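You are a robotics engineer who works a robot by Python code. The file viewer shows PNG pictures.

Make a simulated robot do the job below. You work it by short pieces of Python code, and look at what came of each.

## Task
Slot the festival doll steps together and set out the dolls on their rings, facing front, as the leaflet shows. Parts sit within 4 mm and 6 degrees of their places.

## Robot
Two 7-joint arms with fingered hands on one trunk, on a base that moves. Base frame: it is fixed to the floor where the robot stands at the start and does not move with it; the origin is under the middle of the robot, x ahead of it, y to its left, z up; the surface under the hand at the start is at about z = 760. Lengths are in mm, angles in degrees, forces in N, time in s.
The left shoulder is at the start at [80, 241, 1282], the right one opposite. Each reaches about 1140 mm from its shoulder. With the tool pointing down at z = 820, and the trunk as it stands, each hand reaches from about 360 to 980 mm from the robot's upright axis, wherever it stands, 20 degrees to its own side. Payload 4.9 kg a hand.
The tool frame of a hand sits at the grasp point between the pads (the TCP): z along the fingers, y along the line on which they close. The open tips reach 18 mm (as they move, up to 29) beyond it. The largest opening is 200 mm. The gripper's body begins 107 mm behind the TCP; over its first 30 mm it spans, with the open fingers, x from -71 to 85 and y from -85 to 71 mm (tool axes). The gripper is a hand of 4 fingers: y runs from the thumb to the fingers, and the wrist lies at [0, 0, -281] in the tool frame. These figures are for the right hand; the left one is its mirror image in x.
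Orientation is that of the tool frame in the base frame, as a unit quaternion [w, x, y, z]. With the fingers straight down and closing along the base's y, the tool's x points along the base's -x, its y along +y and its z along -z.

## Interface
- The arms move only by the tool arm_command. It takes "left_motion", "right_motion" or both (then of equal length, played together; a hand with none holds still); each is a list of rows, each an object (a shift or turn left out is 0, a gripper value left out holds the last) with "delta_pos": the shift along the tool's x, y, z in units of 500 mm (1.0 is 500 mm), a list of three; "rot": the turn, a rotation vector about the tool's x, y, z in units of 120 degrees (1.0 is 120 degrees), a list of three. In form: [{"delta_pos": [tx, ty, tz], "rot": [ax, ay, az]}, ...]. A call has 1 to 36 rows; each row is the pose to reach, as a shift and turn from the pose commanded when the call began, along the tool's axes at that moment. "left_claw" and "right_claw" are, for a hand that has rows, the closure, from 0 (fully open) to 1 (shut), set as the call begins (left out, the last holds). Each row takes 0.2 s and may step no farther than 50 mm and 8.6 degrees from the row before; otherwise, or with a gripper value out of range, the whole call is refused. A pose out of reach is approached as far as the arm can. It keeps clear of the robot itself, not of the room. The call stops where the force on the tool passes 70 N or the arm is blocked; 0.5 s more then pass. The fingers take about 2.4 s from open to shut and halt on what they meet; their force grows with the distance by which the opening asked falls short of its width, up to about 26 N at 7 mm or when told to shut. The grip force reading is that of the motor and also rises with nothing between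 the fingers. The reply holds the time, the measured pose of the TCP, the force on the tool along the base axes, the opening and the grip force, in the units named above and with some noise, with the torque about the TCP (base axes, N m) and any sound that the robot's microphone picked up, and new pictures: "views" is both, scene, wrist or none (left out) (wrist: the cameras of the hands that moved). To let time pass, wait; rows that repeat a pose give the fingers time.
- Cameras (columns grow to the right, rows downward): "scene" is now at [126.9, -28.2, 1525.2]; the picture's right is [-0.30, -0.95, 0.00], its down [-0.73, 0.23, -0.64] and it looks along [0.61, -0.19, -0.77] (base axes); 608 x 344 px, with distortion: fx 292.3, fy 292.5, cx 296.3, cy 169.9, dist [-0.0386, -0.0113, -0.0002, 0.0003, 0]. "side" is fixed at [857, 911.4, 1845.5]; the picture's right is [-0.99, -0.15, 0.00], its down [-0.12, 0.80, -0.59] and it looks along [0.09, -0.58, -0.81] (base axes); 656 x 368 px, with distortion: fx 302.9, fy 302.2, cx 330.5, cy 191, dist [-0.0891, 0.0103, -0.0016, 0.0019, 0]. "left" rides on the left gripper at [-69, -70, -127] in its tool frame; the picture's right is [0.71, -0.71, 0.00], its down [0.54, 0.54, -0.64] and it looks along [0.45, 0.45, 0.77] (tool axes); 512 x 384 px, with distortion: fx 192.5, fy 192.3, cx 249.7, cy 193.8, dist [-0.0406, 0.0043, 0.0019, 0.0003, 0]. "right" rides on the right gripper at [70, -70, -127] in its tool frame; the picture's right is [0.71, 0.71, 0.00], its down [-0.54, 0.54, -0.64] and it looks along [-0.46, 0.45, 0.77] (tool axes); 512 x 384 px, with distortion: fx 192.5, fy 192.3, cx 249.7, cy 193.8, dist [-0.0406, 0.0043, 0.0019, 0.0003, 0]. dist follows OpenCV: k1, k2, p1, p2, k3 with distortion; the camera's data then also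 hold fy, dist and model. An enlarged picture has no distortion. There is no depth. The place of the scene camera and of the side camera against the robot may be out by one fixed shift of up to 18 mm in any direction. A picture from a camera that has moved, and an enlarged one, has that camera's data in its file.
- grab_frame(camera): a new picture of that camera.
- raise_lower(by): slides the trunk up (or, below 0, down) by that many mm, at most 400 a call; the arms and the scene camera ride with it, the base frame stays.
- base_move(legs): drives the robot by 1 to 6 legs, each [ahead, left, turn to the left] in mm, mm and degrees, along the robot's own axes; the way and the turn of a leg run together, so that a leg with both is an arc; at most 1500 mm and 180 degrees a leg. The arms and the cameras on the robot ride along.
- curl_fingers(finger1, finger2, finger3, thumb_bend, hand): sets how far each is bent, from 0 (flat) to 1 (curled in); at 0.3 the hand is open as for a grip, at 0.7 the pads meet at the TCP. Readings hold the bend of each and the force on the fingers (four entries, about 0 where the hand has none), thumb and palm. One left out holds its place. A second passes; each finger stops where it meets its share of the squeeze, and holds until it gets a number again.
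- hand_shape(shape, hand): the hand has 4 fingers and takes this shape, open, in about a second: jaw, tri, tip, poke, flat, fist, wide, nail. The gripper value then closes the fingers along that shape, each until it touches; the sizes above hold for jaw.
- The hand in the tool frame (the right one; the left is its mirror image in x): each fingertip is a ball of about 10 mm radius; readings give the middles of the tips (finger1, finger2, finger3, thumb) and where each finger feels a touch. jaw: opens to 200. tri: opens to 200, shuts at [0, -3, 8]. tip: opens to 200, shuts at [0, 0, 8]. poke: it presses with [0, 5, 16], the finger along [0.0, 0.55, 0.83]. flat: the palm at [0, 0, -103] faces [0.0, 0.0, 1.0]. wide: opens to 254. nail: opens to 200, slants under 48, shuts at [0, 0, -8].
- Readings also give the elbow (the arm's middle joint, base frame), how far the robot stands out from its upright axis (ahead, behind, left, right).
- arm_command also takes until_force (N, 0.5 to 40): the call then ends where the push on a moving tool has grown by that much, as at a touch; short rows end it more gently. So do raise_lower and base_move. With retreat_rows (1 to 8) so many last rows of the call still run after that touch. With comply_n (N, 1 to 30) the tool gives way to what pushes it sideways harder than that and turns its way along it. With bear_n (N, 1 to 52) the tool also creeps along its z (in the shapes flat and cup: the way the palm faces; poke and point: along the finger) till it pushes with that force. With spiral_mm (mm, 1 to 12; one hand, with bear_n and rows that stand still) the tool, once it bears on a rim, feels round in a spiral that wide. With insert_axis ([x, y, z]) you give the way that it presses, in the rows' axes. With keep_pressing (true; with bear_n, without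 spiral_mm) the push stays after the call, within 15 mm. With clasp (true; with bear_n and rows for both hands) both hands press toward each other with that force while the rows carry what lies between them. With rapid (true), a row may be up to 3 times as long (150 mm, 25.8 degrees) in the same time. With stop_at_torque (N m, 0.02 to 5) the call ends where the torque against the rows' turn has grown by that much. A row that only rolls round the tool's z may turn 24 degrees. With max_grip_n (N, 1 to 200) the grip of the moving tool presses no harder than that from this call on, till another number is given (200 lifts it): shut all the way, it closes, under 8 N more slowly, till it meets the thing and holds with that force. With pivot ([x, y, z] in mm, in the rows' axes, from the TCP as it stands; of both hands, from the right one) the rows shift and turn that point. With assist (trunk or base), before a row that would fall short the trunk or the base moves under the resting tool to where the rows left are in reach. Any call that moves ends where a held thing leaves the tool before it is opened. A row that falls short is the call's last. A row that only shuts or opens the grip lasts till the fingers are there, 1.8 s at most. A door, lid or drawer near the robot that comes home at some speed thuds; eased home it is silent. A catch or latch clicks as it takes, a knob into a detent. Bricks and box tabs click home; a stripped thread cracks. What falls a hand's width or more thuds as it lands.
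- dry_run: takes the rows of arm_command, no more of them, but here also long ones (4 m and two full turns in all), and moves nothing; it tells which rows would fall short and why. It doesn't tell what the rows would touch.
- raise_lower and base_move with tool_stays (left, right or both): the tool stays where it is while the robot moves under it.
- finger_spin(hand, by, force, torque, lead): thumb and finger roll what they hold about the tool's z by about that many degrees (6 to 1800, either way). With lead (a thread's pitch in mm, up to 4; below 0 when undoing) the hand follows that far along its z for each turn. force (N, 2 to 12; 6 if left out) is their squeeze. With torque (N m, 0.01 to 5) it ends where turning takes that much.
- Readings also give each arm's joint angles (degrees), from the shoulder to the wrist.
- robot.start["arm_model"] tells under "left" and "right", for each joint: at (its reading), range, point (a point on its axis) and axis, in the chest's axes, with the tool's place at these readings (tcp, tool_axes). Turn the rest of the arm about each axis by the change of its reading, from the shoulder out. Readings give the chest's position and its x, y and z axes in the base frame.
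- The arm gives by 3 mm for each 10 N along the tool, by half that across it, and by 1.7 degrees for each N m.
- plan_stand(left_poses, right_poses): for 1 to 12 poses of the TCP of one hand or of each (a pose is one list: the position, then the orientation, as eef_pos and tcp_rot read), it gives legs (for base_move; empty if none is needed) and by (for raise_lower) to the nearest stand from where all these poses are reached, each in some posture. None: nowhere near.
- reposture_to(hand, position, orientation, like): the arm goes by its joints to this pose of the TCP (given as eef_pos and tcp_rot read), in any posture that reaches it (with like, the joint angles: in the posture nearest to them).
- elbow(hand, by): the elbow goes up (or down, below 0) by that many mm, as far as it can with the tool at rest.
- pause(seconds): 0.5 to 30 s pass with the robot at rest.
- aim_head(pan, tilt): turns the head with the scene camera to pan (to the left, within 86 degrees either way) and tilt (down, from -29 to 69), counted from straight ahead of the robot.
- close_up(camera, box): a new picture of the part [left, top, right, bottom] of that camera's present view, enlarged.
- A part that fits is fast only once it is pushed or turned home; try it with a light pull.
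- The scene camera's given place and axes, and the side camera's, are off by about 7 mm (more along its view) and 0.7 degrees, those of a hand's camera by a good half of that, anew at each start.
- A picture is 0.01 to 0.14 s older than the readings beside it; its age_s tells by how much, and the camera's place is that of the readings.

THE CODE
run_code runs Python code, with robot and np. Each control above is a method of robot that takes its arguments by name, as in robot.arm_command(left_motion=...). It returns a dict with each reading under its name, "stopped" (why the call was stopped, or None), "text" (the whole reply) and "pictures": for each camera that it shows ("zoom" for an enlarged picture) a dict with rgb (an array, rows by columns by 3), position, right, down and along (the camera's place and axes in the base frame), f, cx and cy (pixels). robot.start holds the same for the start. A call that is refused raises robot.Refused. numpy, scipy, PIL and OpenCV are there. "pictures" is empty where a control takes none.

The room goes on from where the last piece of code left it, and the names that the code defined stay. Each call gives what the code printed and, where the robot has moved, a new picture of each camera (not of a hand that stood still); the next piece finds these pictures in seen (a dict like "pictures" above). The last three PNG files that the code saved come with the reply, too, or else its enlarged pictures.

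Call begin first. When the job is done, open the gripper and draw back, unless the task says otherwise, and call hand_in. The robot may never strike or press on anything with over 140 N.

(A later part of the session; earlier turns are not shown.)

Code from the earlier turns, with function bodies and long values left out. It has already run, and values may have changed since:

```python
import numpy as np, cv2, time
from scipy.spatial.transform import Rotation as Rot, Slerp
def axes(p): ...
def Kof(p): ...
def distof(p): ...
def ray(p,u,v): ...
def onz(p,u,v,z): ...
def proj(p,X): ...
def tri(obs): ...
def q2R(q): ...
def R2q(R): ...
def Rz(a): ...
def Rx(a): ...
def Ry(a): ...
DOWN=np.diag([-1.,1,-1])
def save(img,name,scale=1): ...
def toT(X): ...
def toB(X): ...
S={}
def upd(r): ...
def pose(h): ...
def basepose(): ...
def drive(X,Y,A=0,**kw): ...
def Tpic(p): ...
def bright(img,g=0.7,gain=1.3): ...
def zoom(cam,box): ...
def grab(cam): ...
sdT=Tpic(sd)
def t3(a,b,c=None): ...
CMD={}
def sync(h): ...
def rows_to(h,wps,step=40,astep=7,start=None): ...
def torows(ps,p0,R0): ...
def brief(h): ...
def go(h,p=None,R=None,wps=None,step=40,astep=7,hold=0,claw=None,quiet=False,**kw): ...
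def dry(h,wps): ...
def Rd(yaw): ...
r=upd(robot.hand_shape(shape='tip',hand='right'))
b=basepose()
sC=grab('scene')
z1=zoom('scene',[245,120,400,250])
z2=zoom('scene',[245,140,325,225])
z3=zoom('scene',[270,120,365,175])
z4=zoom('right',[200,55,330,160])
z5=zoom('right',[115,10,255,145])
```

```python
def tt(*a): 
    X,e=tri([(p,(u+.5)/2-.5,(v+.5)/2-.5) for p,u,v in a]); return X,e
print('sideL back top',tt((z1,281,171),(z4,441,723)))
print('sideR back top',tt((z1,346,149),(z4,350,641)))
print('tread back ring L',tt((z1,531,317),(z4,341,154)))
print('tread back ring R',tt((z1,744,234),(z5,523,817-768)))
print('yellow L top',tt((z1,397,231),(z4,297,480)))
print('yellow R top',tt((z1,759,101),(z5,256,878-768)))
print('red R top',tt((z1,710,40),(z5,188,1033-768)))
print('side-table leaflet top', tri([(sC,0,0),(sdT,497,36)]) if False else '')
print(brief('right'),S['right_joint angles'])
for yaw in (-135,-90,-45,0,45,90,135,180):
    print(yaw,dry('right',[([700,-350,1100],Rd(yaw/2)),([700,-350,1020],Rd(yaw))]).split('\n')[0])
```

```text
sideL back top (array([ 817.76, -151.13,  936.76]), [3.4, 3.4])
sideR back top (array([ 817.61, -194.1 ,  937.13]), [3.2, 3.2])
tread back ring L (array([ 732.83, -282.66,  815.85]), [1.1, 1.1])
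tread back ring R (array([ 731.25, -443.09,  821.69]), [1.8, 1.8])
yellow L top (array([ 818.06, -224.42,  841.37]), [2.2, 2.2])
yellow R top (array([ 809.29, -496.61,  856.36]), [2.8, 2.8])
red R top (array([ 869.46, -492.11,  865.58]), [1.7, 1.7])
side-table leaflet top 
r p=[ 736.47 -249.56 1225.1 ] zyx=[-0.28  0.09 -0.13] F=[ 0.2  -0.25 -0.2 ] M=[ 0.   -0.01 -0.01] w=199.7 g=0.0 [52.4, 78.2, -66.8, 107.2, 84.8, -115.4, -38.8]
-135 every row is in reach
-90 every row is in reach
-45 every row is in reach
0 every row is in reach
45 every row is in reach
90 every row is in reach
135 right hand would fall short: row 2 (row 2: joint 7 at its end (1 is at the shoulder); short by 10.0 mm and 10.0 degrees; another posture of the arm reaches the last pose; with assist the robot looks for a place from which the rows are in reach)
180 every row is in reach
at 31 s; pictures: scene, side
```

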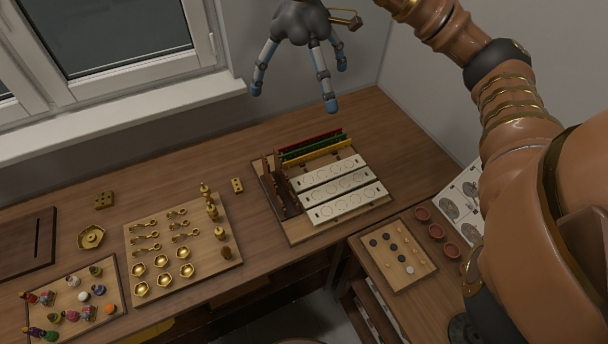

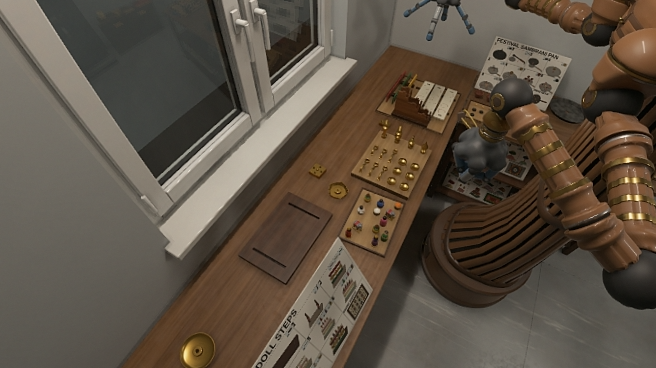

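```python
t0=time.time()
go('right',[690,-400,1040],Rd(0))
print(S['right_joint angles'],toT(S['right_elbow']),toT(S['chest position']))
print(time.time()-t0)
g=grab('right'); print(time.time()-t0)
z=zoom('right',[170,0,340,128]); print(time.time()-t0)
print({k:v for k,v in z.items() if k!='rgb'})
pt,Rt=pose('right'); print(Rt.T@(g['position']-pt)); print((Rt.T@axes(g)).round(4).tolist())
save(z['rgb'],'a.png',2)
```

```text
r p=[ 689.1  -400.68 1043.8 ] zyx=[-0.28  0.09 -0.13] F=[0.02 0.54 0.  ] M=[-0.02  0.03 -0.03] w=199.7 g=0.1
[74.6, 78.0, -91.7, 109.0, 78.0, -92.3, -55.7] [ 322.14 -598.84 1319.  ] [  91.57   53.66 1411.9 ]
1.8155019283294678
2.4904067516326904
2.919342517852783
{'position': array([ 618.28, -470.41, 1170.6 ]), 'right': array([-0.7 ,  0.71,  0.  ]), 'down': array([0.55, 0.54, 0.64]), 'along': array([ 0.45,  0.45, -0.77]), 'f': 532.7, 'cx': 240.5, 'cy': 567.3, 'age_s': 0.025, 'cam': 'right', 'tool': (array([ 689.1 , -400.68, 1043.8 ]), array([[-1.,  0., -0.],
       [ 0.,  1., -0.],
       [ 0., -0., -1.]]))}
[  70.68  -70.37 -126.52]
[[0.7071, -0.5424, -0.4537], [0.7071, 0.5406, 0.4557], [-0.0019, -0.6431, 0.7658]]
at 34 s; pictures: scene, right, side, a.png
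```

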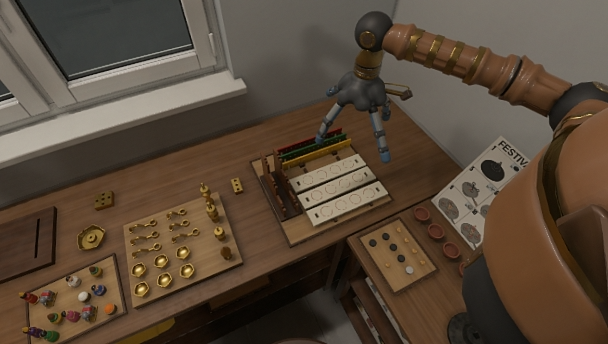

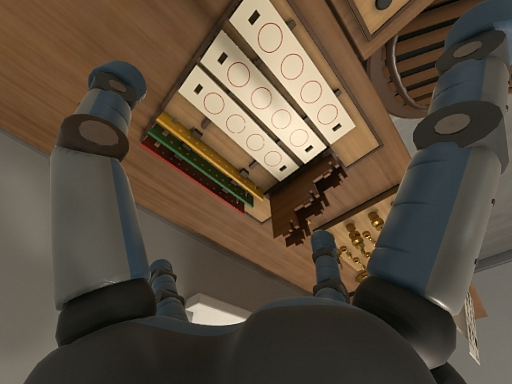

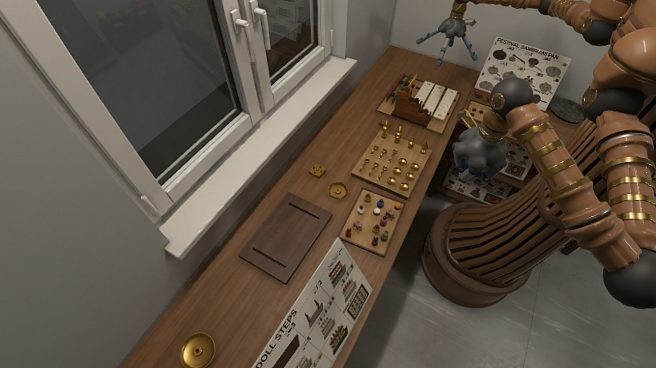

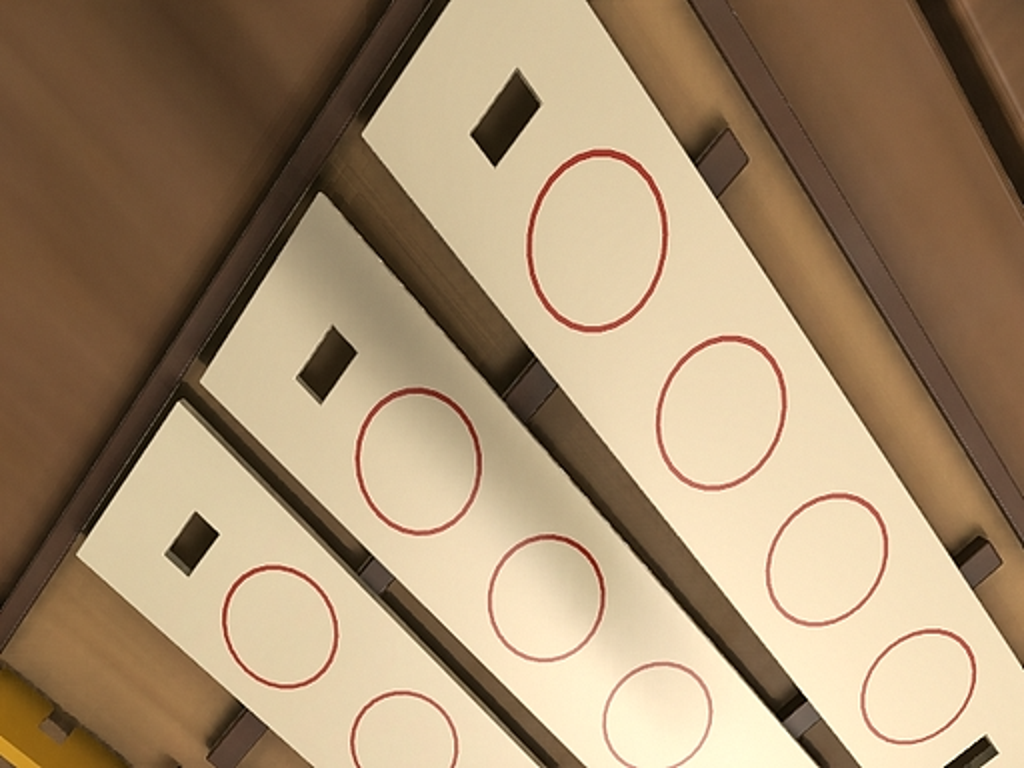

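```python
lib4=r'''
def mv(h,p=None,R=None,**kw):
    sync(h); return go(h,p,R,**kw)
def fine(h,p,R,n=2,tol=0.4,quiet=False,**kw):
    mv(h,p,R,quiet=True,hold=1,**kw)
    for i in range(n):
        pm,Rm=pose(h)
        if np.linalg.norm(pm-p)<tol and np.degrees(Rot.from_matrix(Rm.T@R).magnitude())<0.2: break
        if np.linalg.norm(pm-p)>8: print('far off'); break
        mv(h,p,R,quiet=True,hold=1)
    if not quiet: print(brief(h))
def circfit(P,w=None):
    w=np.ones(len(P)) if w is None else w
    A=np.c_[2*P,np.ones(len(P))]*np.sqrt(w)[:,None]; b=(P**2).sum(1)*np.sqrt(w)
    s=np.linalg.lstsq(A,b,rcond=None)[0]; c=s[:2]; r=np.sqrt(s[2]+c@c)
    return c,r,np.sqrt(np.average((np.linalg.norm(P-c,axis=1)-r)**2,weights=w))
def rays(p,uv):
    n=cv2.undistortPoints(np.array(uv,float).reshape(-1,1,2),Kof(p),distof(p))[:,0]
    return np.c_[n,np.ones(len(n))]@axes(p).T
def onzs(p,uv,z):
    d=rays(p,uv);o=np.array(p['position'],float)
    return o+d*((z-o[2])/d[:,2])[:,None]
def find_rings(p,z):
    im=p['rgb'].astype(float)
    red=(im[...,0]-im[...,1])/(im[...,0]+10)
    m=(red>0.2).astype(np.uint8)
    n,lab,st,ce=cv2.connectedComponentsWithStats(m,connectivity=8)
    out=[];H,W=m.shape
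    for i in range(1,n):
        x,y,w,hh,a=st[i]
        if a<40 or w<12 or hh<12 or x<=1 or y<=1 or x+w>=W-1 or y+hh>=H-1 or a>0.45*w*hh: continue
        mm=cv2.dilate((lab==i).astype(np.uint8),np.ones((3,3),np.uint8))>0
        vs,us=np.nonzero(mm); wt=np.clip(red[vs,us]-0.08,0.001,None)
        P=onzs(p,np.c_[us,vs],z)[:,:2]
        c,r,e=circfit(P,wt)
        ang=np.unique((np.degrees(np.arctan2(*(P-c).T))//15).astype(int))
        if 17<r<26 and e<1.2 and len(ang)>=23:
            uv=proj(p,[c[0],c[1],z])[0]; out.append((c,r,uv))
    return out
def tiles(cam,X,mag=4,g=None,margin=8):
    g=g or grab(cam); H,W=g['rgb'].shape[:2]
    uv=proj(g,X); uv=uv[(uv[:,0]>0)&(uv[:,0]<W)&(uv[:,1]>0)&(uv[:,1]<H)]
    w,hh=W/mag,H/mag; out=[]
    left=list(uv)
    while left:
        A=np.array(left); best=None
        for a in A:
            for b in A:
                x0,y0=a[0]-margin,b[1]-margin
                ins=(A[:,0]>=a[0])&(A[:,0]<=x0+w-margin)&(A[:,1]>=b[1])&(A[:,1]<=y0+hh-margin)
                if best is None or ins.sum()>best[0].sum(): best=(ins,)
        ins=best[0]; c=(A[ins].min(0)+A[ins].max(0))/2
        x0=np.clip(c[0]-w/2,0,W-w);y0=np.clip(c[1]-hh/2,0,H-hh)
        out.append(zoom(cam,[x0,y0,x0+w,y0+hh])); left=list(A[~ins])
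    return out
'''
open('lib4.py','w').write(lib4); exec(lib4)
rr=find_rings(z,790)
for c,r_,uv in rr: print(c,r_,uv)
rg=find_rings(g,790); print(len(rg))
```

```text
[ 595.56 -447.78] 18.56166922240001 [298.03 121.94]
[ 595.5  -392.15] 18.570407093722032 [359.95 207.55]
[ 667.85 -447.76] 18.54306084052959 [208.84 231.75]
[ 595.46 -336.44] 18.59052051812855 [412.82 280.72]
[ 666.53 -392.18] 18.55152732811168 [272.69 299.9 ]
[ 734.75 -448.77] 18.52529016230223 [139.78 314.1 ]
[ 595.41 -280.67] 18.604676541396998 [458.52 343.92]
0
at 34 s; pictures: none, as the robot has not moved
```

```python
RING0=np.array([[x,y,790.] for x in (595.5,667,734) for y in (-448,-392,-336.4,-280.7)])
def ringview(R0=RING0,cam='right'):
    obs=[]
    g=grab(cam)
    ts=tiles(cam,R0,mag=3.5,g=g,margin=18)
    for t in ts:
        for c,r_,uv in find_rings(t,R0[0,2]):
            d=np.linalg.norm(R0[:,:2]-c,axis=1); i=int(d.argmin())
            if d[i]<22: obs.append((i,t,uv))
    return obs
CAL=[]
CAL.append(ringview()); print(len(CAL[-1]))
for p,yaw in [([700,-400,1010],0),([650,-400,1010],45),([690,-340,1020],90),([700,-380,1060],45),([690,-380,1020],-45),([660,-380,1020],-90),([660,-350,1030],-135)]:
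    mv('right',p,Rd(yaw),hold=1)
    CAL.append(ringview()); print(len(CAL[-1]),S['right_joint angles'],toT(S['right_elbow']))
```

```text
21
r p=[ 700.69 -398.91 1008.3 ] zyx=[ 0.19 -0.03  0.47] F=[-0.18 -0.38 -0.7 ] M=[ 0.04 -0.02 -0.02] w=199.7 g=0.2
17 [73.4, 75.5, -93.7, 105.9, 75.3, -90.2, -57.6] [ 330.17 -589.32 1295.6 ]
r p=[ 650.25 -400.66 1008.9 ] zyx=[45.18  0.19 -0.12] F=[0.25 0.2  0.1 ] M=[-0.01 -0.04  0.02] w=199.7 g=0.2
15 [78.7, 79.7, -98.2, 113.9, 77.2, -86.8, -99.1] [ 291.64 -611.53 1326.9 ]
r p=[ 688.41 -340.59 1022.5 ] zyx=[90.05 -0.12 -0.23] F=[0.28 0.1  0.4 ] M=[-0.02 -0.02 -0.01] w=199.7 g=0.1
17 [69.9, 81.9, -98.4, 111.8, 79.1, -85.2, -137.3] [ 355.77 -589.47 1345.2 ]
r p=[ 703.19 -379.16 1057.3 ] zyx=[44.82  0.03  0.25] F=[0.59 0.43 0.1 ] M=[0.02 0.01 0.01] w=199.7 g=0.0
15 [71.7, 81.9, -93.2, 108.4, 81.5, -89.2, -97.9] [ 341.83 -595.92 1351.  ]
r p=[ 687.11 -380.01 1020.6 ] zyx=[-45.    -0.22  -0.05] F=[-0.54  0.02 -1.1 ] M=[-0.02  0.    0.04] w=199.7 g=0.0
19 [73.8, 73.0, -91.3, 110.1, 73.3, -94.3, -9.5] [ 324.69 -589.18 1282.7 ]
r p=[ 660.68 -380.8  1018.4 ] zyx=[-89.79   0.04  -0.25] F=[ 0.03 -1.26  0.3 ] M=[ 0.02  0.03 -0.01] w=199.7 g=0.1
23 [76.9, 67.8, -89.1, 114.0, 69.5, -99.7, 34.7] [ 297.45 -584.52 1248.3 ]
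r p=[ 658.84 -349.12 1031.6 ] zyx=[-135.29   -0.23    0.28] F=[ 0.39 -0.5   0.  ] M=[0.02 0.02 0.  ] w=199.7 g=0.1
15 [74.7, 69.5, -89.3, 116.2, 71.7, -99.1, 84.8] [ 316.04 -579.14 1256.8 ]
at 49 s; pictures: scene, right, side, 100_zoom.png, 103_zoom.png, 104_zoom.png
```

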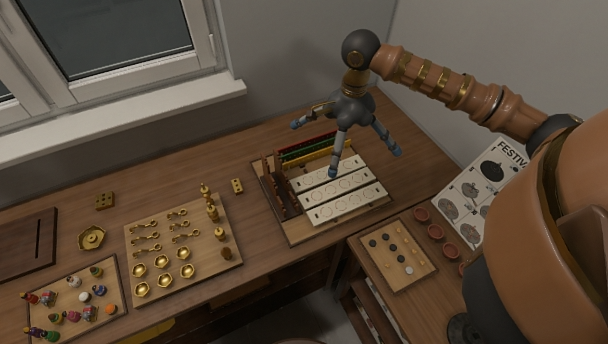

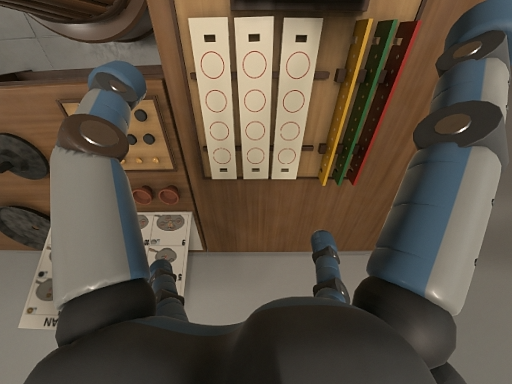

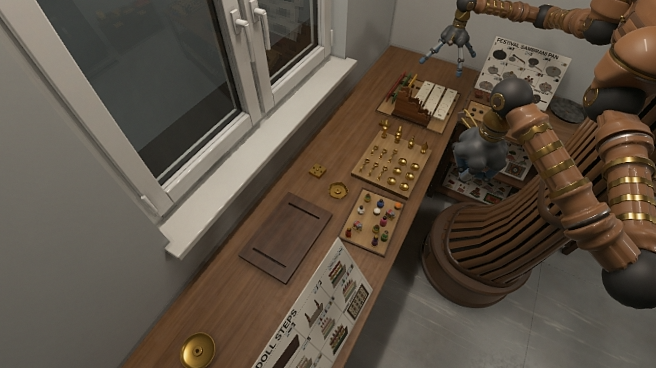

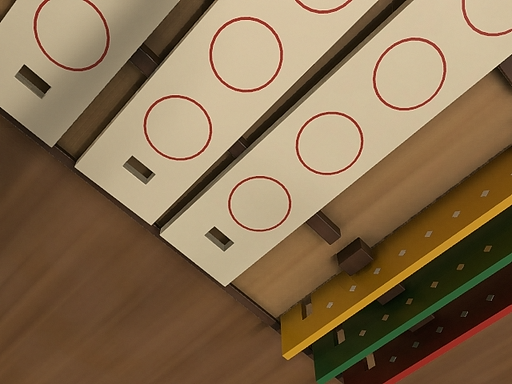

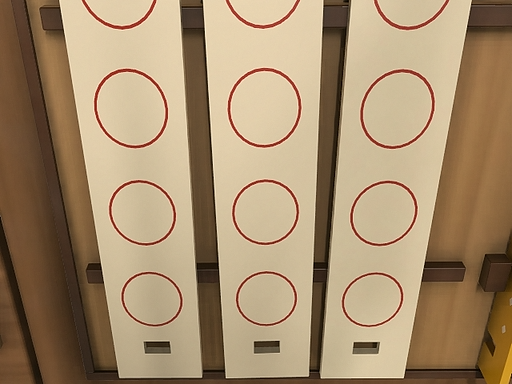

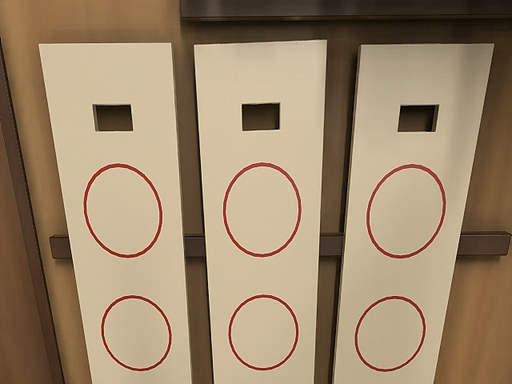

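```python
def tiltR(yaw,a):
    # tilt about the camera's right axis; a>0 makes the camera look more straight down
    ax=np.array([0.7071,0.7071,0]); return Rd(yaw)@Rot.from_rotvec(ax*np.radians(a)).as_matrix()
for a in (20,-20): print(a, tiltR(0,a)@np.array([-0.4545,0.4545,0.766]))
for p,yaw,a in [([660,-380,1060],-135,25),([680,-380,1060],-45,25),([700,-380,1060],-45,-15),([660,-390,1060],45,25)]:
    print(dry('right',[(p,tiltR(yaw,a))]).split('\n')[0])
    mv('right',p,tiltR(yaw,a),hold=1)
    CAL.append(ringview()); print(len(CAL[-1]),S['right_joint angles'],toT(S['right_elbow']))
from scipy.optimize import least_squares
def corr(p,he):
    q=dict(p); A=axes(p)
    q['position']=np.array(p['position'])+A@he[:3]
    A2=A@Rot.from_rotvec(np.radians(he[3:6])).as_matrix()
    q['right'],q['down'],q['along']=A2.T
    if len(he)>6:
        q['f']=p['f']*(1+he[6])
        if p.get('fy'): q['fy']=p['fy']*(1+he[6])
    return q
def res(x,CAL,nf=6):
    he=x[:nf]; P=x[nf:].reshape(-1,3); o=[]
    for v in CAL:
        for i,t,uv in v:
            q=corr(t,he); d=np.linalg.norm(P[i]-q['position'])
            o.append((proj(q,P[i])[0]-uv)/t['f']*d)
    return np.concatenate(o)
for nf in (6,7):
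    s=least_squares(res,np.r_[np.zeros(nf),RING0.ravel()],args=(CAL,nf),loss='soft_l1',f_scale=0.3)
    print(s.x[:nf].round(4).tolist(),np.sqrt(np.mean(s.fun**2)));print(s.x[nf:].reshape(-1,3))
    k=0
    for v in CAL:
        e=s.fun[k:k+2*len(v)].reshape(-1,2);k+=2*len(v);print(e.mean(0),e.std(0))
    if nf==6: HE={'right':s.x[:6].copy()}; RINGS=s.x[6:].reshape(-1,3).copy()
```

```text
20 [ 0.24  0.24 -0.94]
-20 [ 0.61  0.61 -0.5 ]
every row is in reach
r p=[ 661.3  -380.15 1061.9 ] zyx=[-135.03   -0.01   24.94] F=[-0.11 -0.57  0.1 ] M=[ 0.02  0.02 -0.02] w=199.7 g=0.0
15 [81.8, 64.1, -80.1, 105.0, 90.6, -96.6, 67.1] [ 261.97 -584.98 1226.1 ]
every row is in reach
r p=[ 679.62 -381.36 1059.3 ] zyx=[-44.94  25.12  -0.13] F=[0.2  0.61 0.8 ] M=[0.   0.02 0.  ] w=199.7 g=0.0
12 [59.6, 88.6, -101.0, 90.5, 101.2, -100.6, -14.2] [ 427.61 -555.87 1394.2 ]
every row is in reach
r p=[ 700.38 -380.5  1057.5 ] zyx=[-44.71 -14.6    0.09] F=[0.28 0.1  0.  ] M=[-0.02 -0.02  0.01] w=199.7 g=0.0
8 [79.2, 86.5, -98.4, 119.7, 72.8, -73.4, -2.4] [ 291.37 -620.14 1372.9 ]
every row is in reach
r p=[ 661.64 -388.96 1060.5 ] zyx=[ 44.56  -0.18 -25.15] F=[ 0.02 -0.63 -0.8 ] M=[ 0.02 -0.02  0.03] w=199.7 g=0.0
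15 [61.6, 101.7, -111.1, 119.7, 76.0, -87.0, -75.6] [ 407.97 -557.48 1484.  ]
[-0.0967, -5.1046, -1.3755, -0.2155, -0.6128, 0.3137] 0.576408022374193
[[ 594.87 -451.46  783.9 ]
 [ 595.52 -395.27  784.01]
 [ 596.   -338.99  783.54]
 [ 596.54 -282.76  783.99]
 [ 667.85 -452.19  783.66]
 [ 667.23 -395.97  783.68]
 [ 666.48 -339.68  783.56]
 [ 665.68 -283.39  783.69]
 [ 735.62 -453.95  783.61]
 [ 736.24 -397.68  783.69]
 [ 736.83 -341.4   783.66]
 [ 737.33 -285.17  783.73]]
[-0.59 -0.17] [0.09 0.08]
[ 0.64 -0.05] [0.09 0.13]
[-0.22  0.05] [0.09 0.08]
[ 0.06 -0.15] [0.07 0.1 ]
[ 0.29 -0.21] [0.07 0.07]
[0.03 1.08] [0.08 0.31]
[-1.07 -0.4 ] [0.07 0.13]
[0.3  0.25] [0.12 0.13]
[-0.64 -0.38] [0.14 0.1 ]
[0.44 1.07] [0.06 0.11]
[0.98 1.47] [0.13 0.08]
[0.08 0.17] [0.06 0.08]
[-0.0795, -5.3207, 0.2425, -0.2607, -0.6156, 0.3055, -0.0055] 0.5700074272348891
[[ 594.96 -451.41  784.15]
 [ 595.54 -395.28  784.15]
 [ 595.97 -339.01  783.64]
 [ 596.48 -282.8   784.06]
 [ 667.85 -452.16  783.81]
 [ 667.23 -395.97  783.65]
 [ 666.47 -339.67  783.48]
 [ 665.66 -283.4   783.72]
 [ 735.57 -453.9   783.77]
 [ 736.25 -397.67  783.64]
 [ 736.85 -341.38  783.61]
 [ 737.36 -285.16  783.82]]
[-0.6  -0.13] [0.08 0.05]
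[ 0.65 -0.09] [0.14 0.13]
[-0.2   0.06] [0.12 0.07]
[ 0.06 -0.16] [0.11 0.08]
[ 0.28 -0.15] [0.1  0.07]
[0.04 1.02] [0.12 0.21]
[-1.07 -0.43] [0.08 0.23]
[0.29 0.26] [0.17 0.17]
[-0.66 -0.36] [0.22 0.16]
[0.41 1.07] [0.1  0.18]
[1.01 1.37] [0.16 0.11]
[0.08 0.13] [0.09 0.07]
at 59 s; pictures: scene, right, side, 118_zoom.png, 122_zoom.png, 123_zoom.png
```

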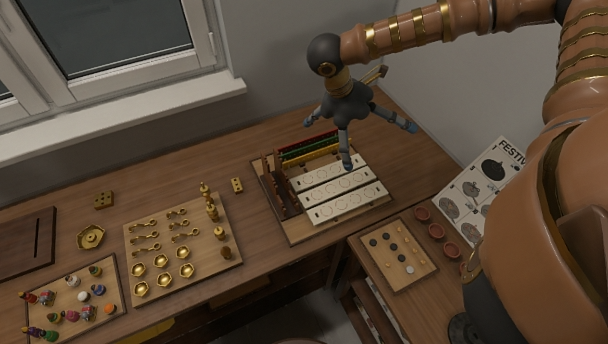

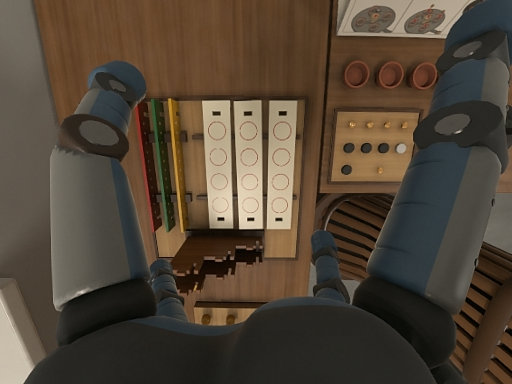

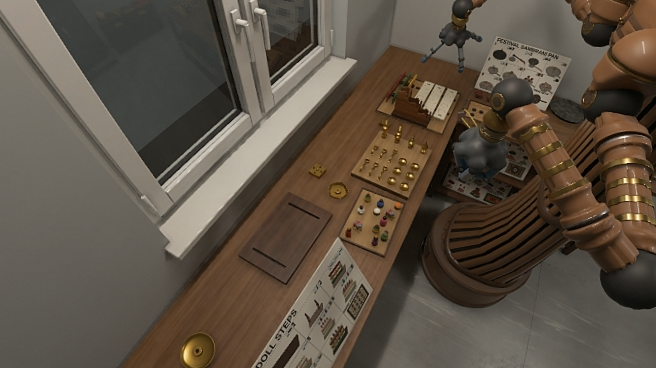

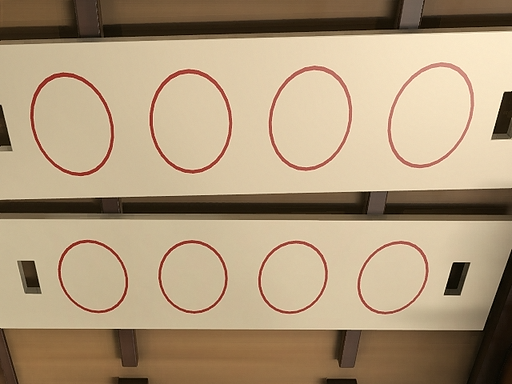

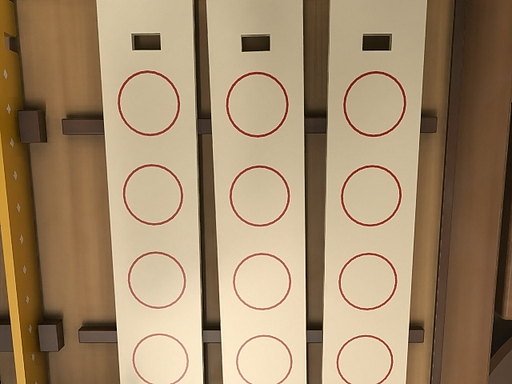

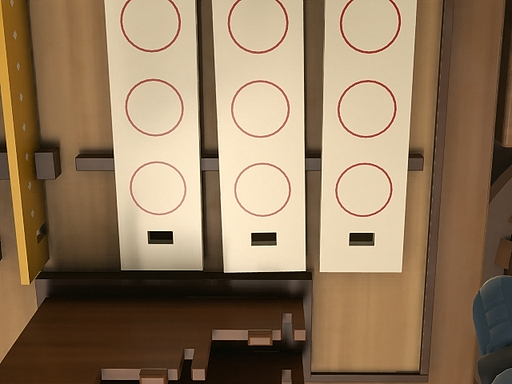

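```python
fine('right',[690,-380,1020],Rd(0))
L=[]
for i in range(8):
    upd(robot.pause(seconds=0.5)); g=grab('right'); p,R=pose('right')
    L.append(np.r_[p,Rot.from_matrix(R@DOWN.T).as_rotvec()*57.3,g['position'],Rot.from_matrix(axes(g)).as_rotvec()*57.3,basepose()])
    print(L[-1])
print(np.std(L,0))
```

```text
r p=[ 689.24 -381.47 1019.1 ] zyx=[ 0.08 -0.19 -0.43] F=[-0.17  0.47 -0.3 ] M=[-0.01 -0.01  0.02] w=199.7 g=0.1
[ 689.24 -381.47 1019.2    -0.43   -0.19    0.08  620.74 -450.57 1147.2    59.39  144.46   52.11   88.46   52.84   -0.2 ]
[ 689.24 -381.47 1019.2    -0.43   -0.19    0.08  620.74 -450.57 1147.2    59.39  144.46   52.11   88.46   52.84   -0.2 ]
[ 689.24 -381.47 1019.2    -0.43   -0.19    0.08  620.74 -450.57 1147.2    59.39  144.46   52.12   88.46   52.84   -0.2 ]
[ 689.24 -381.47 1019.2    -0.43   -0.19    0.08  620.74 -450.57 1147.2    59.39  144.46   52.11   88.46   52.84   -0.2 ]
[ 689.24 -381.47 1019.2    -0.43   -0.19    0.08  620.74 -450.57 1147.2    59.39  144.46   52.12   88.46   52.84   -0.2 ]
[ 689.24 -381.47 1019.2    -0.43   -0.19    0.08  620.74 -450.57 1147.2    59.39  144.46   52.12   88.46   52.84   -0.2 ]
[ 689.24 -381.47 1019.2    -0.43   -0.19    0.08  620.74 -450.57 1147.2    59.39  144.46   52.12   88.46   52.84   -0.2 ]
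[ 689.24 -381.47 1019.2    -0.43   -0.19    0.08  620.74 -450.57 1147.2    59.39  144.46   52.12   88.46   52.84   -0.2 ]
[0. 0. 0. 0. 0. 0. 0. 0. 0. 0. 0. 0. 0. 0. 0.]
at 67 s; pictures: scene, right, side
```

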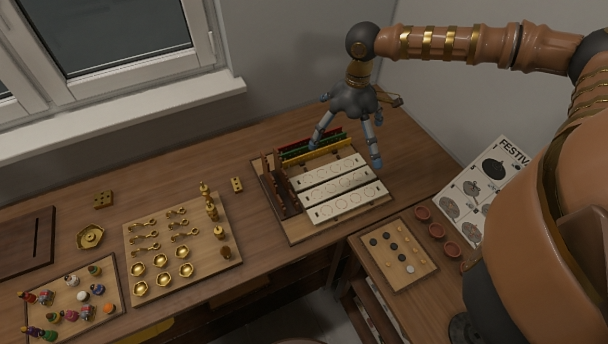

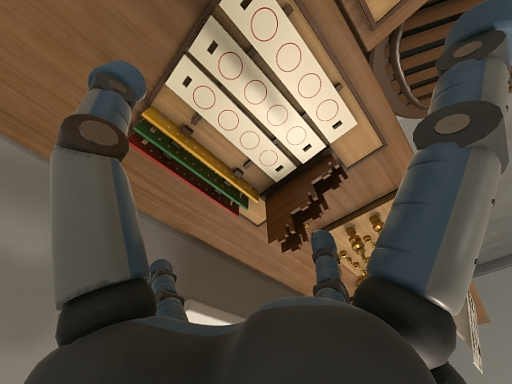

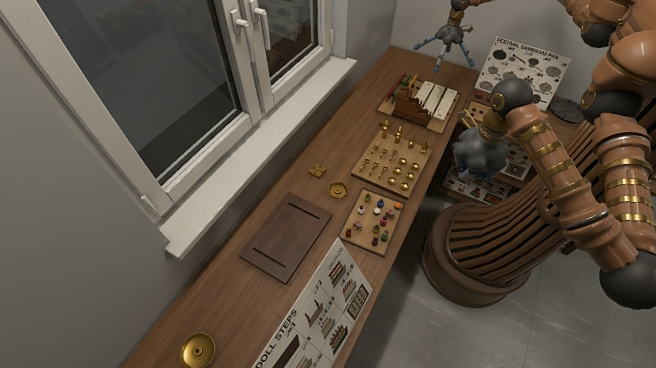

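```python
def visoff(obs,P=None,he=None):
    # translation of the camera (true minus read) that best explains the marks
    P=RINGS if P is None else P; he=HE['right'] if he is None else he
    def f(x):
        o=[]
        for i,t,uv in obs:
            q=corr(t,he); q['position']=q['position']+x; d=np.linalg.norm(P[i]-q['position'])
            o.append((proj(q,P[i])[0]-uv)/t['f']*d)
        return np.concatenate(o)
    s=least_squares(f,np.zeros(3)); return s.x,np.sqrt(np.mean(s.fun**2))
sync('right'); p0,R0=CMD['right']
for d in [(0,0,0),(0,0,0),(0.5,0,0),(1,0,0),(1.5,0,0),(2,0,0),(3,0,0),(3,1,0),(3,2,0),(3,3,0),(2,3,0),(1,3,0),(0,0,0),(0,0,20),(0,0,0)]:
    go('right',p0+np.array(d),R0,quiet=True,hold=1)
    p,R=pose('right'); ob=ringview(RINGS)
    print(d,p-p0,Rot.from_matrix(R@DOWN.T).as_rotvec()*57.3,*visoff(ob),toT(S['chest position']))
```

```text
(0, 0, 0) [0. 0. 0.] [-0.43 -0.19  0.08] [-1.16  0.97 -0.69] 0.08061841752251542 [  92.67   53.84 1404.8 ]
(0, 0, 0) [0. 0. 0.] [-0.43 -0.19  0.08] [-1.16  0.96 -0.68] 0.07873541634209678 [  92.67   53.84 1404.8 ]
(0.5, 0, 0) [-0.06  1.04  0.2 ] [-0.43 -0.19  0.08] [-1.03  1.14 -0.35] 0.11811686026273199 [  92.67   53.84 1404.8 ]
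(1, 0, 0) [1.99 1.26 0.5 ] [-0.43 -0.19  0.08] [ 0.39 -0.04 -0.1 ] 0.15003617920064694 [  92.67   53.84 1404.8 ]
(1.5, 0, 0) [1.92 1.44 1.  ] [-0.43 -0.19  0.08] [ 0.35  0.   -0.01] 0.14649601380594554 [  92.71   53.75 1404.8 ]
(2, 0, 0) [2.6  1.05 0.7 ] [-0.43 -0.19  0.08] [-0.54 -0.18 -1.14] 0.07171256528595953 [  92.67   53.84 1404.8 ]
(3, 0, 0) [4.14 2.36 0.8 ] [-0.43 -0.19  0.08] [-0.23 -0.42  0.59] 0.09171600976010179 [  90.93   53.95 1416.7 ]
(3, 1, 0) [3.87 3.11 2.4 ] [-0.43 -0.19  0.08] [-0.32 -0.1  -0.28] 0.07592437990502625 [  92.19   55.47 1415.  ]
(3, 2, 0) [3.25 3.63 2.1 ] [-0.43 -0.19  0.08] [ 0.27  0.85 -0.14] 0.11282362301545815 [  92.15   55.57 1415.  ]
(3, 3, 0) [3.46 4.24 2.4 ] [-0.43 -0.19  0.08] [ 0.34  0.9  -0.24] 0.09205439529910289 [  92.15   55.57 1415.  ]
(2, 3, 0) [1.72 4.35 2.6 ] [-0.43 -0.19  0.08] [ 0.34 -0.74 -0.54] 0.15055058488841314 [  92.19   55.47 1415.  ]
(1, 3, 0) [1.31 3.99 1.  ] [-0.43 -0.19  0.08] [-0.47 -1.11 -0.61] 0.09948946720976007 [  92.06   55.53 1415.  ]
(0, 0, 0) [0.96 2.91 1.  ] [-0.43 -0.19  0.08] [ 0.04 -0.66  0.31] 0.0889552834123576 [  92.15   55.57 1415.  ]
(0, 0, 20) [ 1.78  3.31 20.1 ] [-0.43 -0.19  0.08] [ 0.01  0.76 -0.69] 0.08686466003984579 [  92.22   55.38 1415.  ]
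(0, 0, 0) [0.62 2.67 0.5 ] [-0.43 -0.19  0.08] [ 1.37  0.19 -0.46] 0.12359594125672728 [  92.     54.24 1405.8 ]
at 81 s; pictures: scene, side, 217_zoom.png, 218_zoom.png, 219_zoom.png
```

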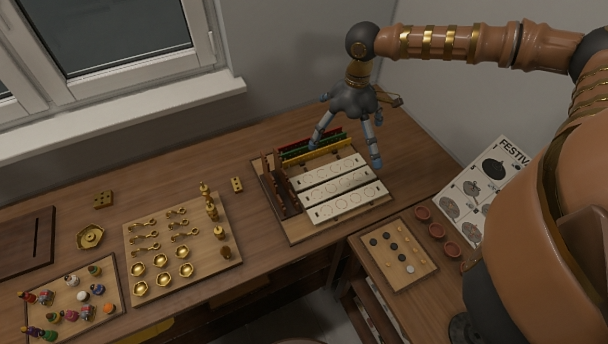

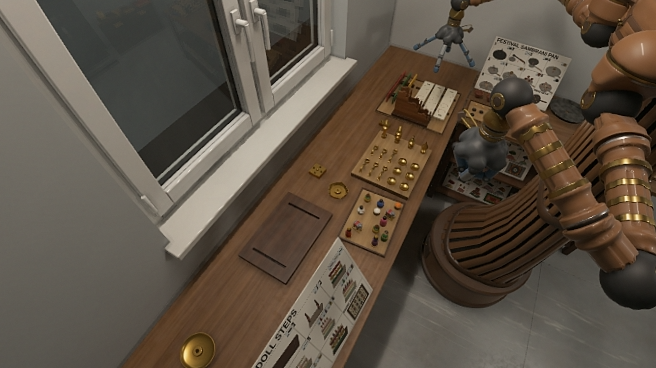

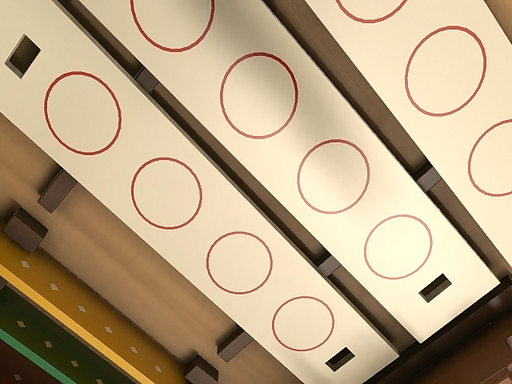

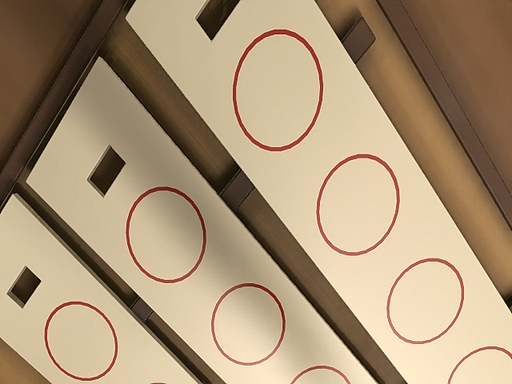

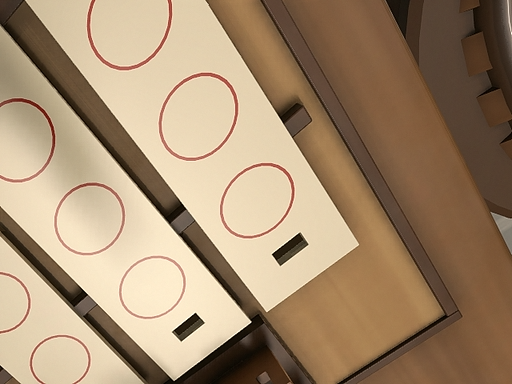

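```python
def truepos():
    t=zoom('right',[190,30,336,140]); obs=[]
    for c,r_,uv in find_rings(t,784):
        d=np.linalg.norm(RINGS[:,:2]-c,axis=1); i=int(d.argmin())
        if d[i]<22: obs.append((i,t,uv))
    o,e=visoff(obs); return pose('right')[0]+o,o
sync('right'); p0,R0=CMD['right']
def trial(name,ds,**kw):
    E=[]
    for d in ds:
        go('right',p0+np.array(d),R0,quiet=True,**kw)
        tp,o=truepos(); E.append(tp-p0-np.array(d))
    E=np.array(E); print(name,'std',E.std(0),'diffstd',np.diff(E,axis=0).std(0)); print(E.T)
trial('plain10',[(0,0,10*(i%2)) for i in range(1,13)])
trial('hold3',[(0,0,10*(i%2)) for i in range(1,11)],hold=3)
trial('tiny',[(0,0,0.2*(i%2)) for i in range(1,11)])
trial('until',[(0,0,10*(i%2)) for i in range(1,11)],until_force=10,step=2)
```

```text
plain10 std [0.8  0.78 1.06] diffstd [0.99 1.37 1.69]
[[-0.92  0.52 -0.12 -0.92 -1.13  0.39  1.2   1.26  0.12  0.73 -0.49  0.81]
 [ 0.24 -0.55  1.09 -1.09  0.4  -1.52 -0.03 -0.66 -1.12 -1.23  0.42 -0.74]
 [ 0.94 -0.92 -0.7   0.98  1.05 -2.22 -0.09 -2.25 -0.08 -0.85 -0.72 -0.76]]
hold3 std [1.42 0.96 0.89] diffstd [1.97 1.4  0.62]
[[ 0.55 -1.24 -1.3   0.7   1.66  0.3  -0.49  1.31  3.68 -0.27]
 [-0.33 -0.66  0.25 -0.77 -0.44  0.64 -1.07 -2.76  0.15  0.68]
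 [-0.56  0.72  1.57  2.36  2.75  2.17  1.93  1.64  1.24  1.7 ]]
tiny std [0.92 0.69 0.92] diffstd [1.39 0.48 0.96]
[[ 0.89  0.82  0.56  0.12  0.14  0.15  0.16  1.22 -0.65  2.96]
 [ 0.43  0.41 -0.06 -1.16 -1.21 -1.23 -1.22 -1.6  -0.77 -1.01]
 [-0.67 -0.42 -0.32  1.57  1.38  1.59  1.39  1.27 -0.56  0.59]]
until std [0.93 0.81 1.  ] diffstd [1.12 1.23 1.34]
[[ 0.49  2.93  1.84  1.07 -0.18  0.06  0.24  0.45  0.12  1.47]
 [ 0.15  0.09  0.13 -0.21  0.1   1.95  0.26  1.05 -1.29 -0.3 ]
 [ 1.06  1.79  1.54  1.17  2.21  1.94  0.46 -0.09  1.81 -1.12]]
at 124 s; pictures: scene, side, 300_zoom.png, 302_zoom.png, 304_zoom.png
```

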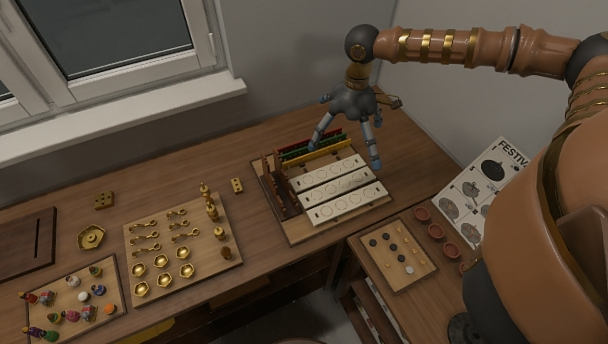

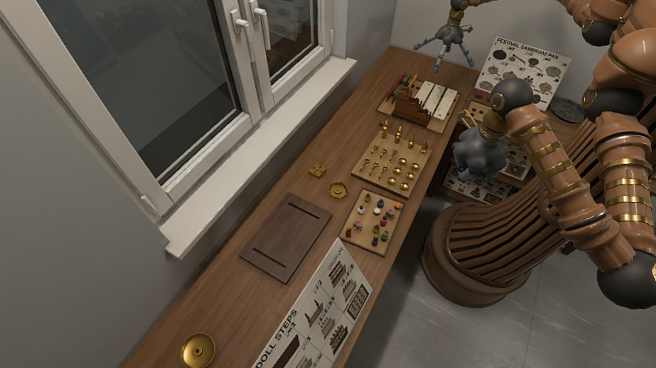

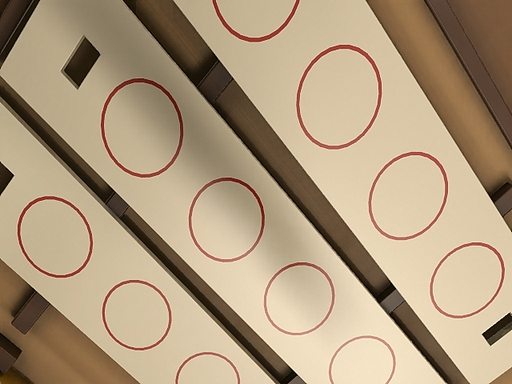

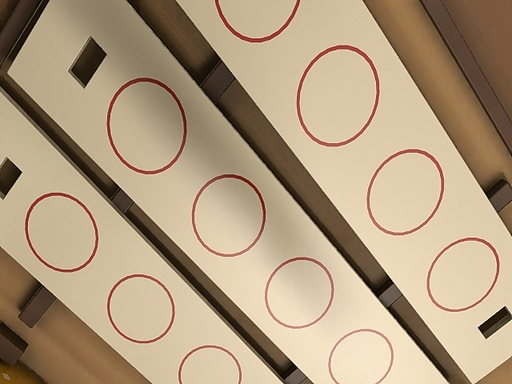

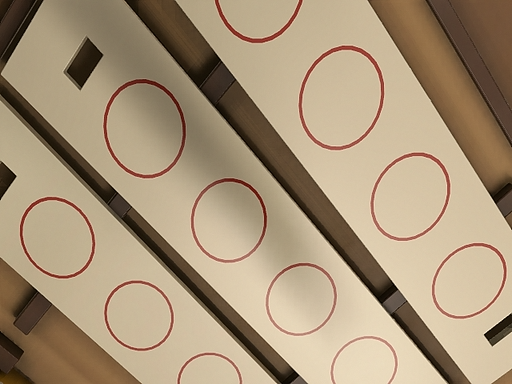

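```python
def truepos():
    t=zoom('right',[190,30,336,140]); obs=[]
    for c,r_,uv in find_rings(t,784):
        d=np.linalg.norm(RINGS[:,:2]-c,axis=1); i=int(d.argmin())
        if d[i]<22: obs.append((i,t,uv))
    o,e=visoff(obs); return t['position']+o,o,t
def trial(name,ds,**kw):
    E=[]
    for d in ds:
        go('right',p0+np.array(d),R0,quiet=True,**kw)
        tp,o,t=truepos(); E.append(np.r_[tp-p0-np.array(d),o,pose('right')[0]-p0-np.array(d),Rot.from_matrix(axes(t)).as_rotvec()*57.3])
    E=np.array(E); print(name,'std',E.std(0)); print((E-E.mean(0)).T)
trial('plain10',[(0,0,10*(i%2)) for i in range(1,13)])
trial('lat',[(0.5*i,0.3*i,0) for i in range(1,9)],hold=1)
```

```text
plain10 std [1.08 0.61 0.69 0.65 0.82 0.72 0.9  0.95 0.78 0.05 0.06 0.06]
[[ 0.46  0.12 -1.17 -0.54 -1.98 -0.89 -1.2   0.64  0.96  0.78  1.32  1.5 ]
 [-0.93 -0.19 -0.34 -0.84  0.36  0.23  0.11 -0.89  0.23  0.71  0.92  0.63]
 [ 0.29 -0.15  0.18 -0.52  0.37 -0.15  0.76 -0.49 -0.5  -1.57  0.9   0.89]
 [ 0.37  0.78  0.1  -1.3  -0.81 -0.08  0.05  1.12  0.53 -0.37 -0.51  0.12]
 [-1.82  0.69  0.02 -0.16 -0.17  0.1  -0.92  0.77  0.29 -0.77  1.32  0.66]
 [ 1.45  0.31  0.43 -0.36 -0.48 -1.19 -0.59 -0.94  0.56 -0.11  0.66  0.25]
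 [ 0.27 -0.06 -0.36 -0.47 -0.71 -0.87 -1.94  0.22  1.46  0.95  0.7   0.82]
 [-0.57 -1.11 -0.58 -0.3   0.67  0.51  0.54 -2.18 -0.03  1.06  0.87  1.12]
 [ 0.03  0.03  1.03 -0.17  0.42 -0.87  1.12  0.23 -1.18 -1.47  0.42  0.43]
 [-0.01  0.03 -0.1   0.05 -0.05  0.08 -0.06  0.01  0.02  0.07 -0.04 -0.01]
 [-0.03  0.05 -0.02 -0.02 -0.12  0.04  0.02  0.09 -0.03 -0.   -0.05  0.07]
 [ 0.1  -0.06  0.03  0.1   0.06 -0.02 -0.   -0.   -0.1   0.02 -0.1  -0.03]]
lat std [0.47 0.45 0.3  0.55 1.04 0.45 0.95 0.37 0.42 0.03 0.04 0.08]
[[ 0.77  0.41  0.07  0.21 -0.27  0.05 -0.34 -0.89]
 [ 0.33 -0.14  0.13 -0.06 -0.35 -0.56 -0.32  0.96]
 [ 0.28 -0.4  -0.09  0.21  0.19 -0.47 -0.14  0.41]
 [-0.09 -0.37 -0.36  0.86  0.89 -0.55 -0.55  0.18]
 [-0.27 -0.16 -0.07  0.79  0.8  -1.42 -1.45  1.79]
 [ 0.44  0.06  0.07  0.48  0.56 -0.61 -0.57 -0.43]
 [ 1.9   0.24 -0.15  0.61  0.2  -1.01 -1.4  -0.4 ]
 [ 0.5  -0.43 -0.16 -0.11 -0.37 -0.18  0.09  0.65]
 [ 0.27 -0.52 -0.23 -0.33 -0.42  0.08  0.38  0.77]
 [ 0.06 -0.04 -0.04  0.02  0.01 -0.   -0.01 -0.01]
 [-0.07  0.05  0.05 -0.05 -0.04  0.03  0.03  0.  ]
 [-0.01 -0.05 -0.05 -0.05 -0.05  0.14  0.15 -0.07]]
at 140 s; pictures: scene, right, side, 341_zoom.png, 343_zoom.png, 345_zoom.png
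```

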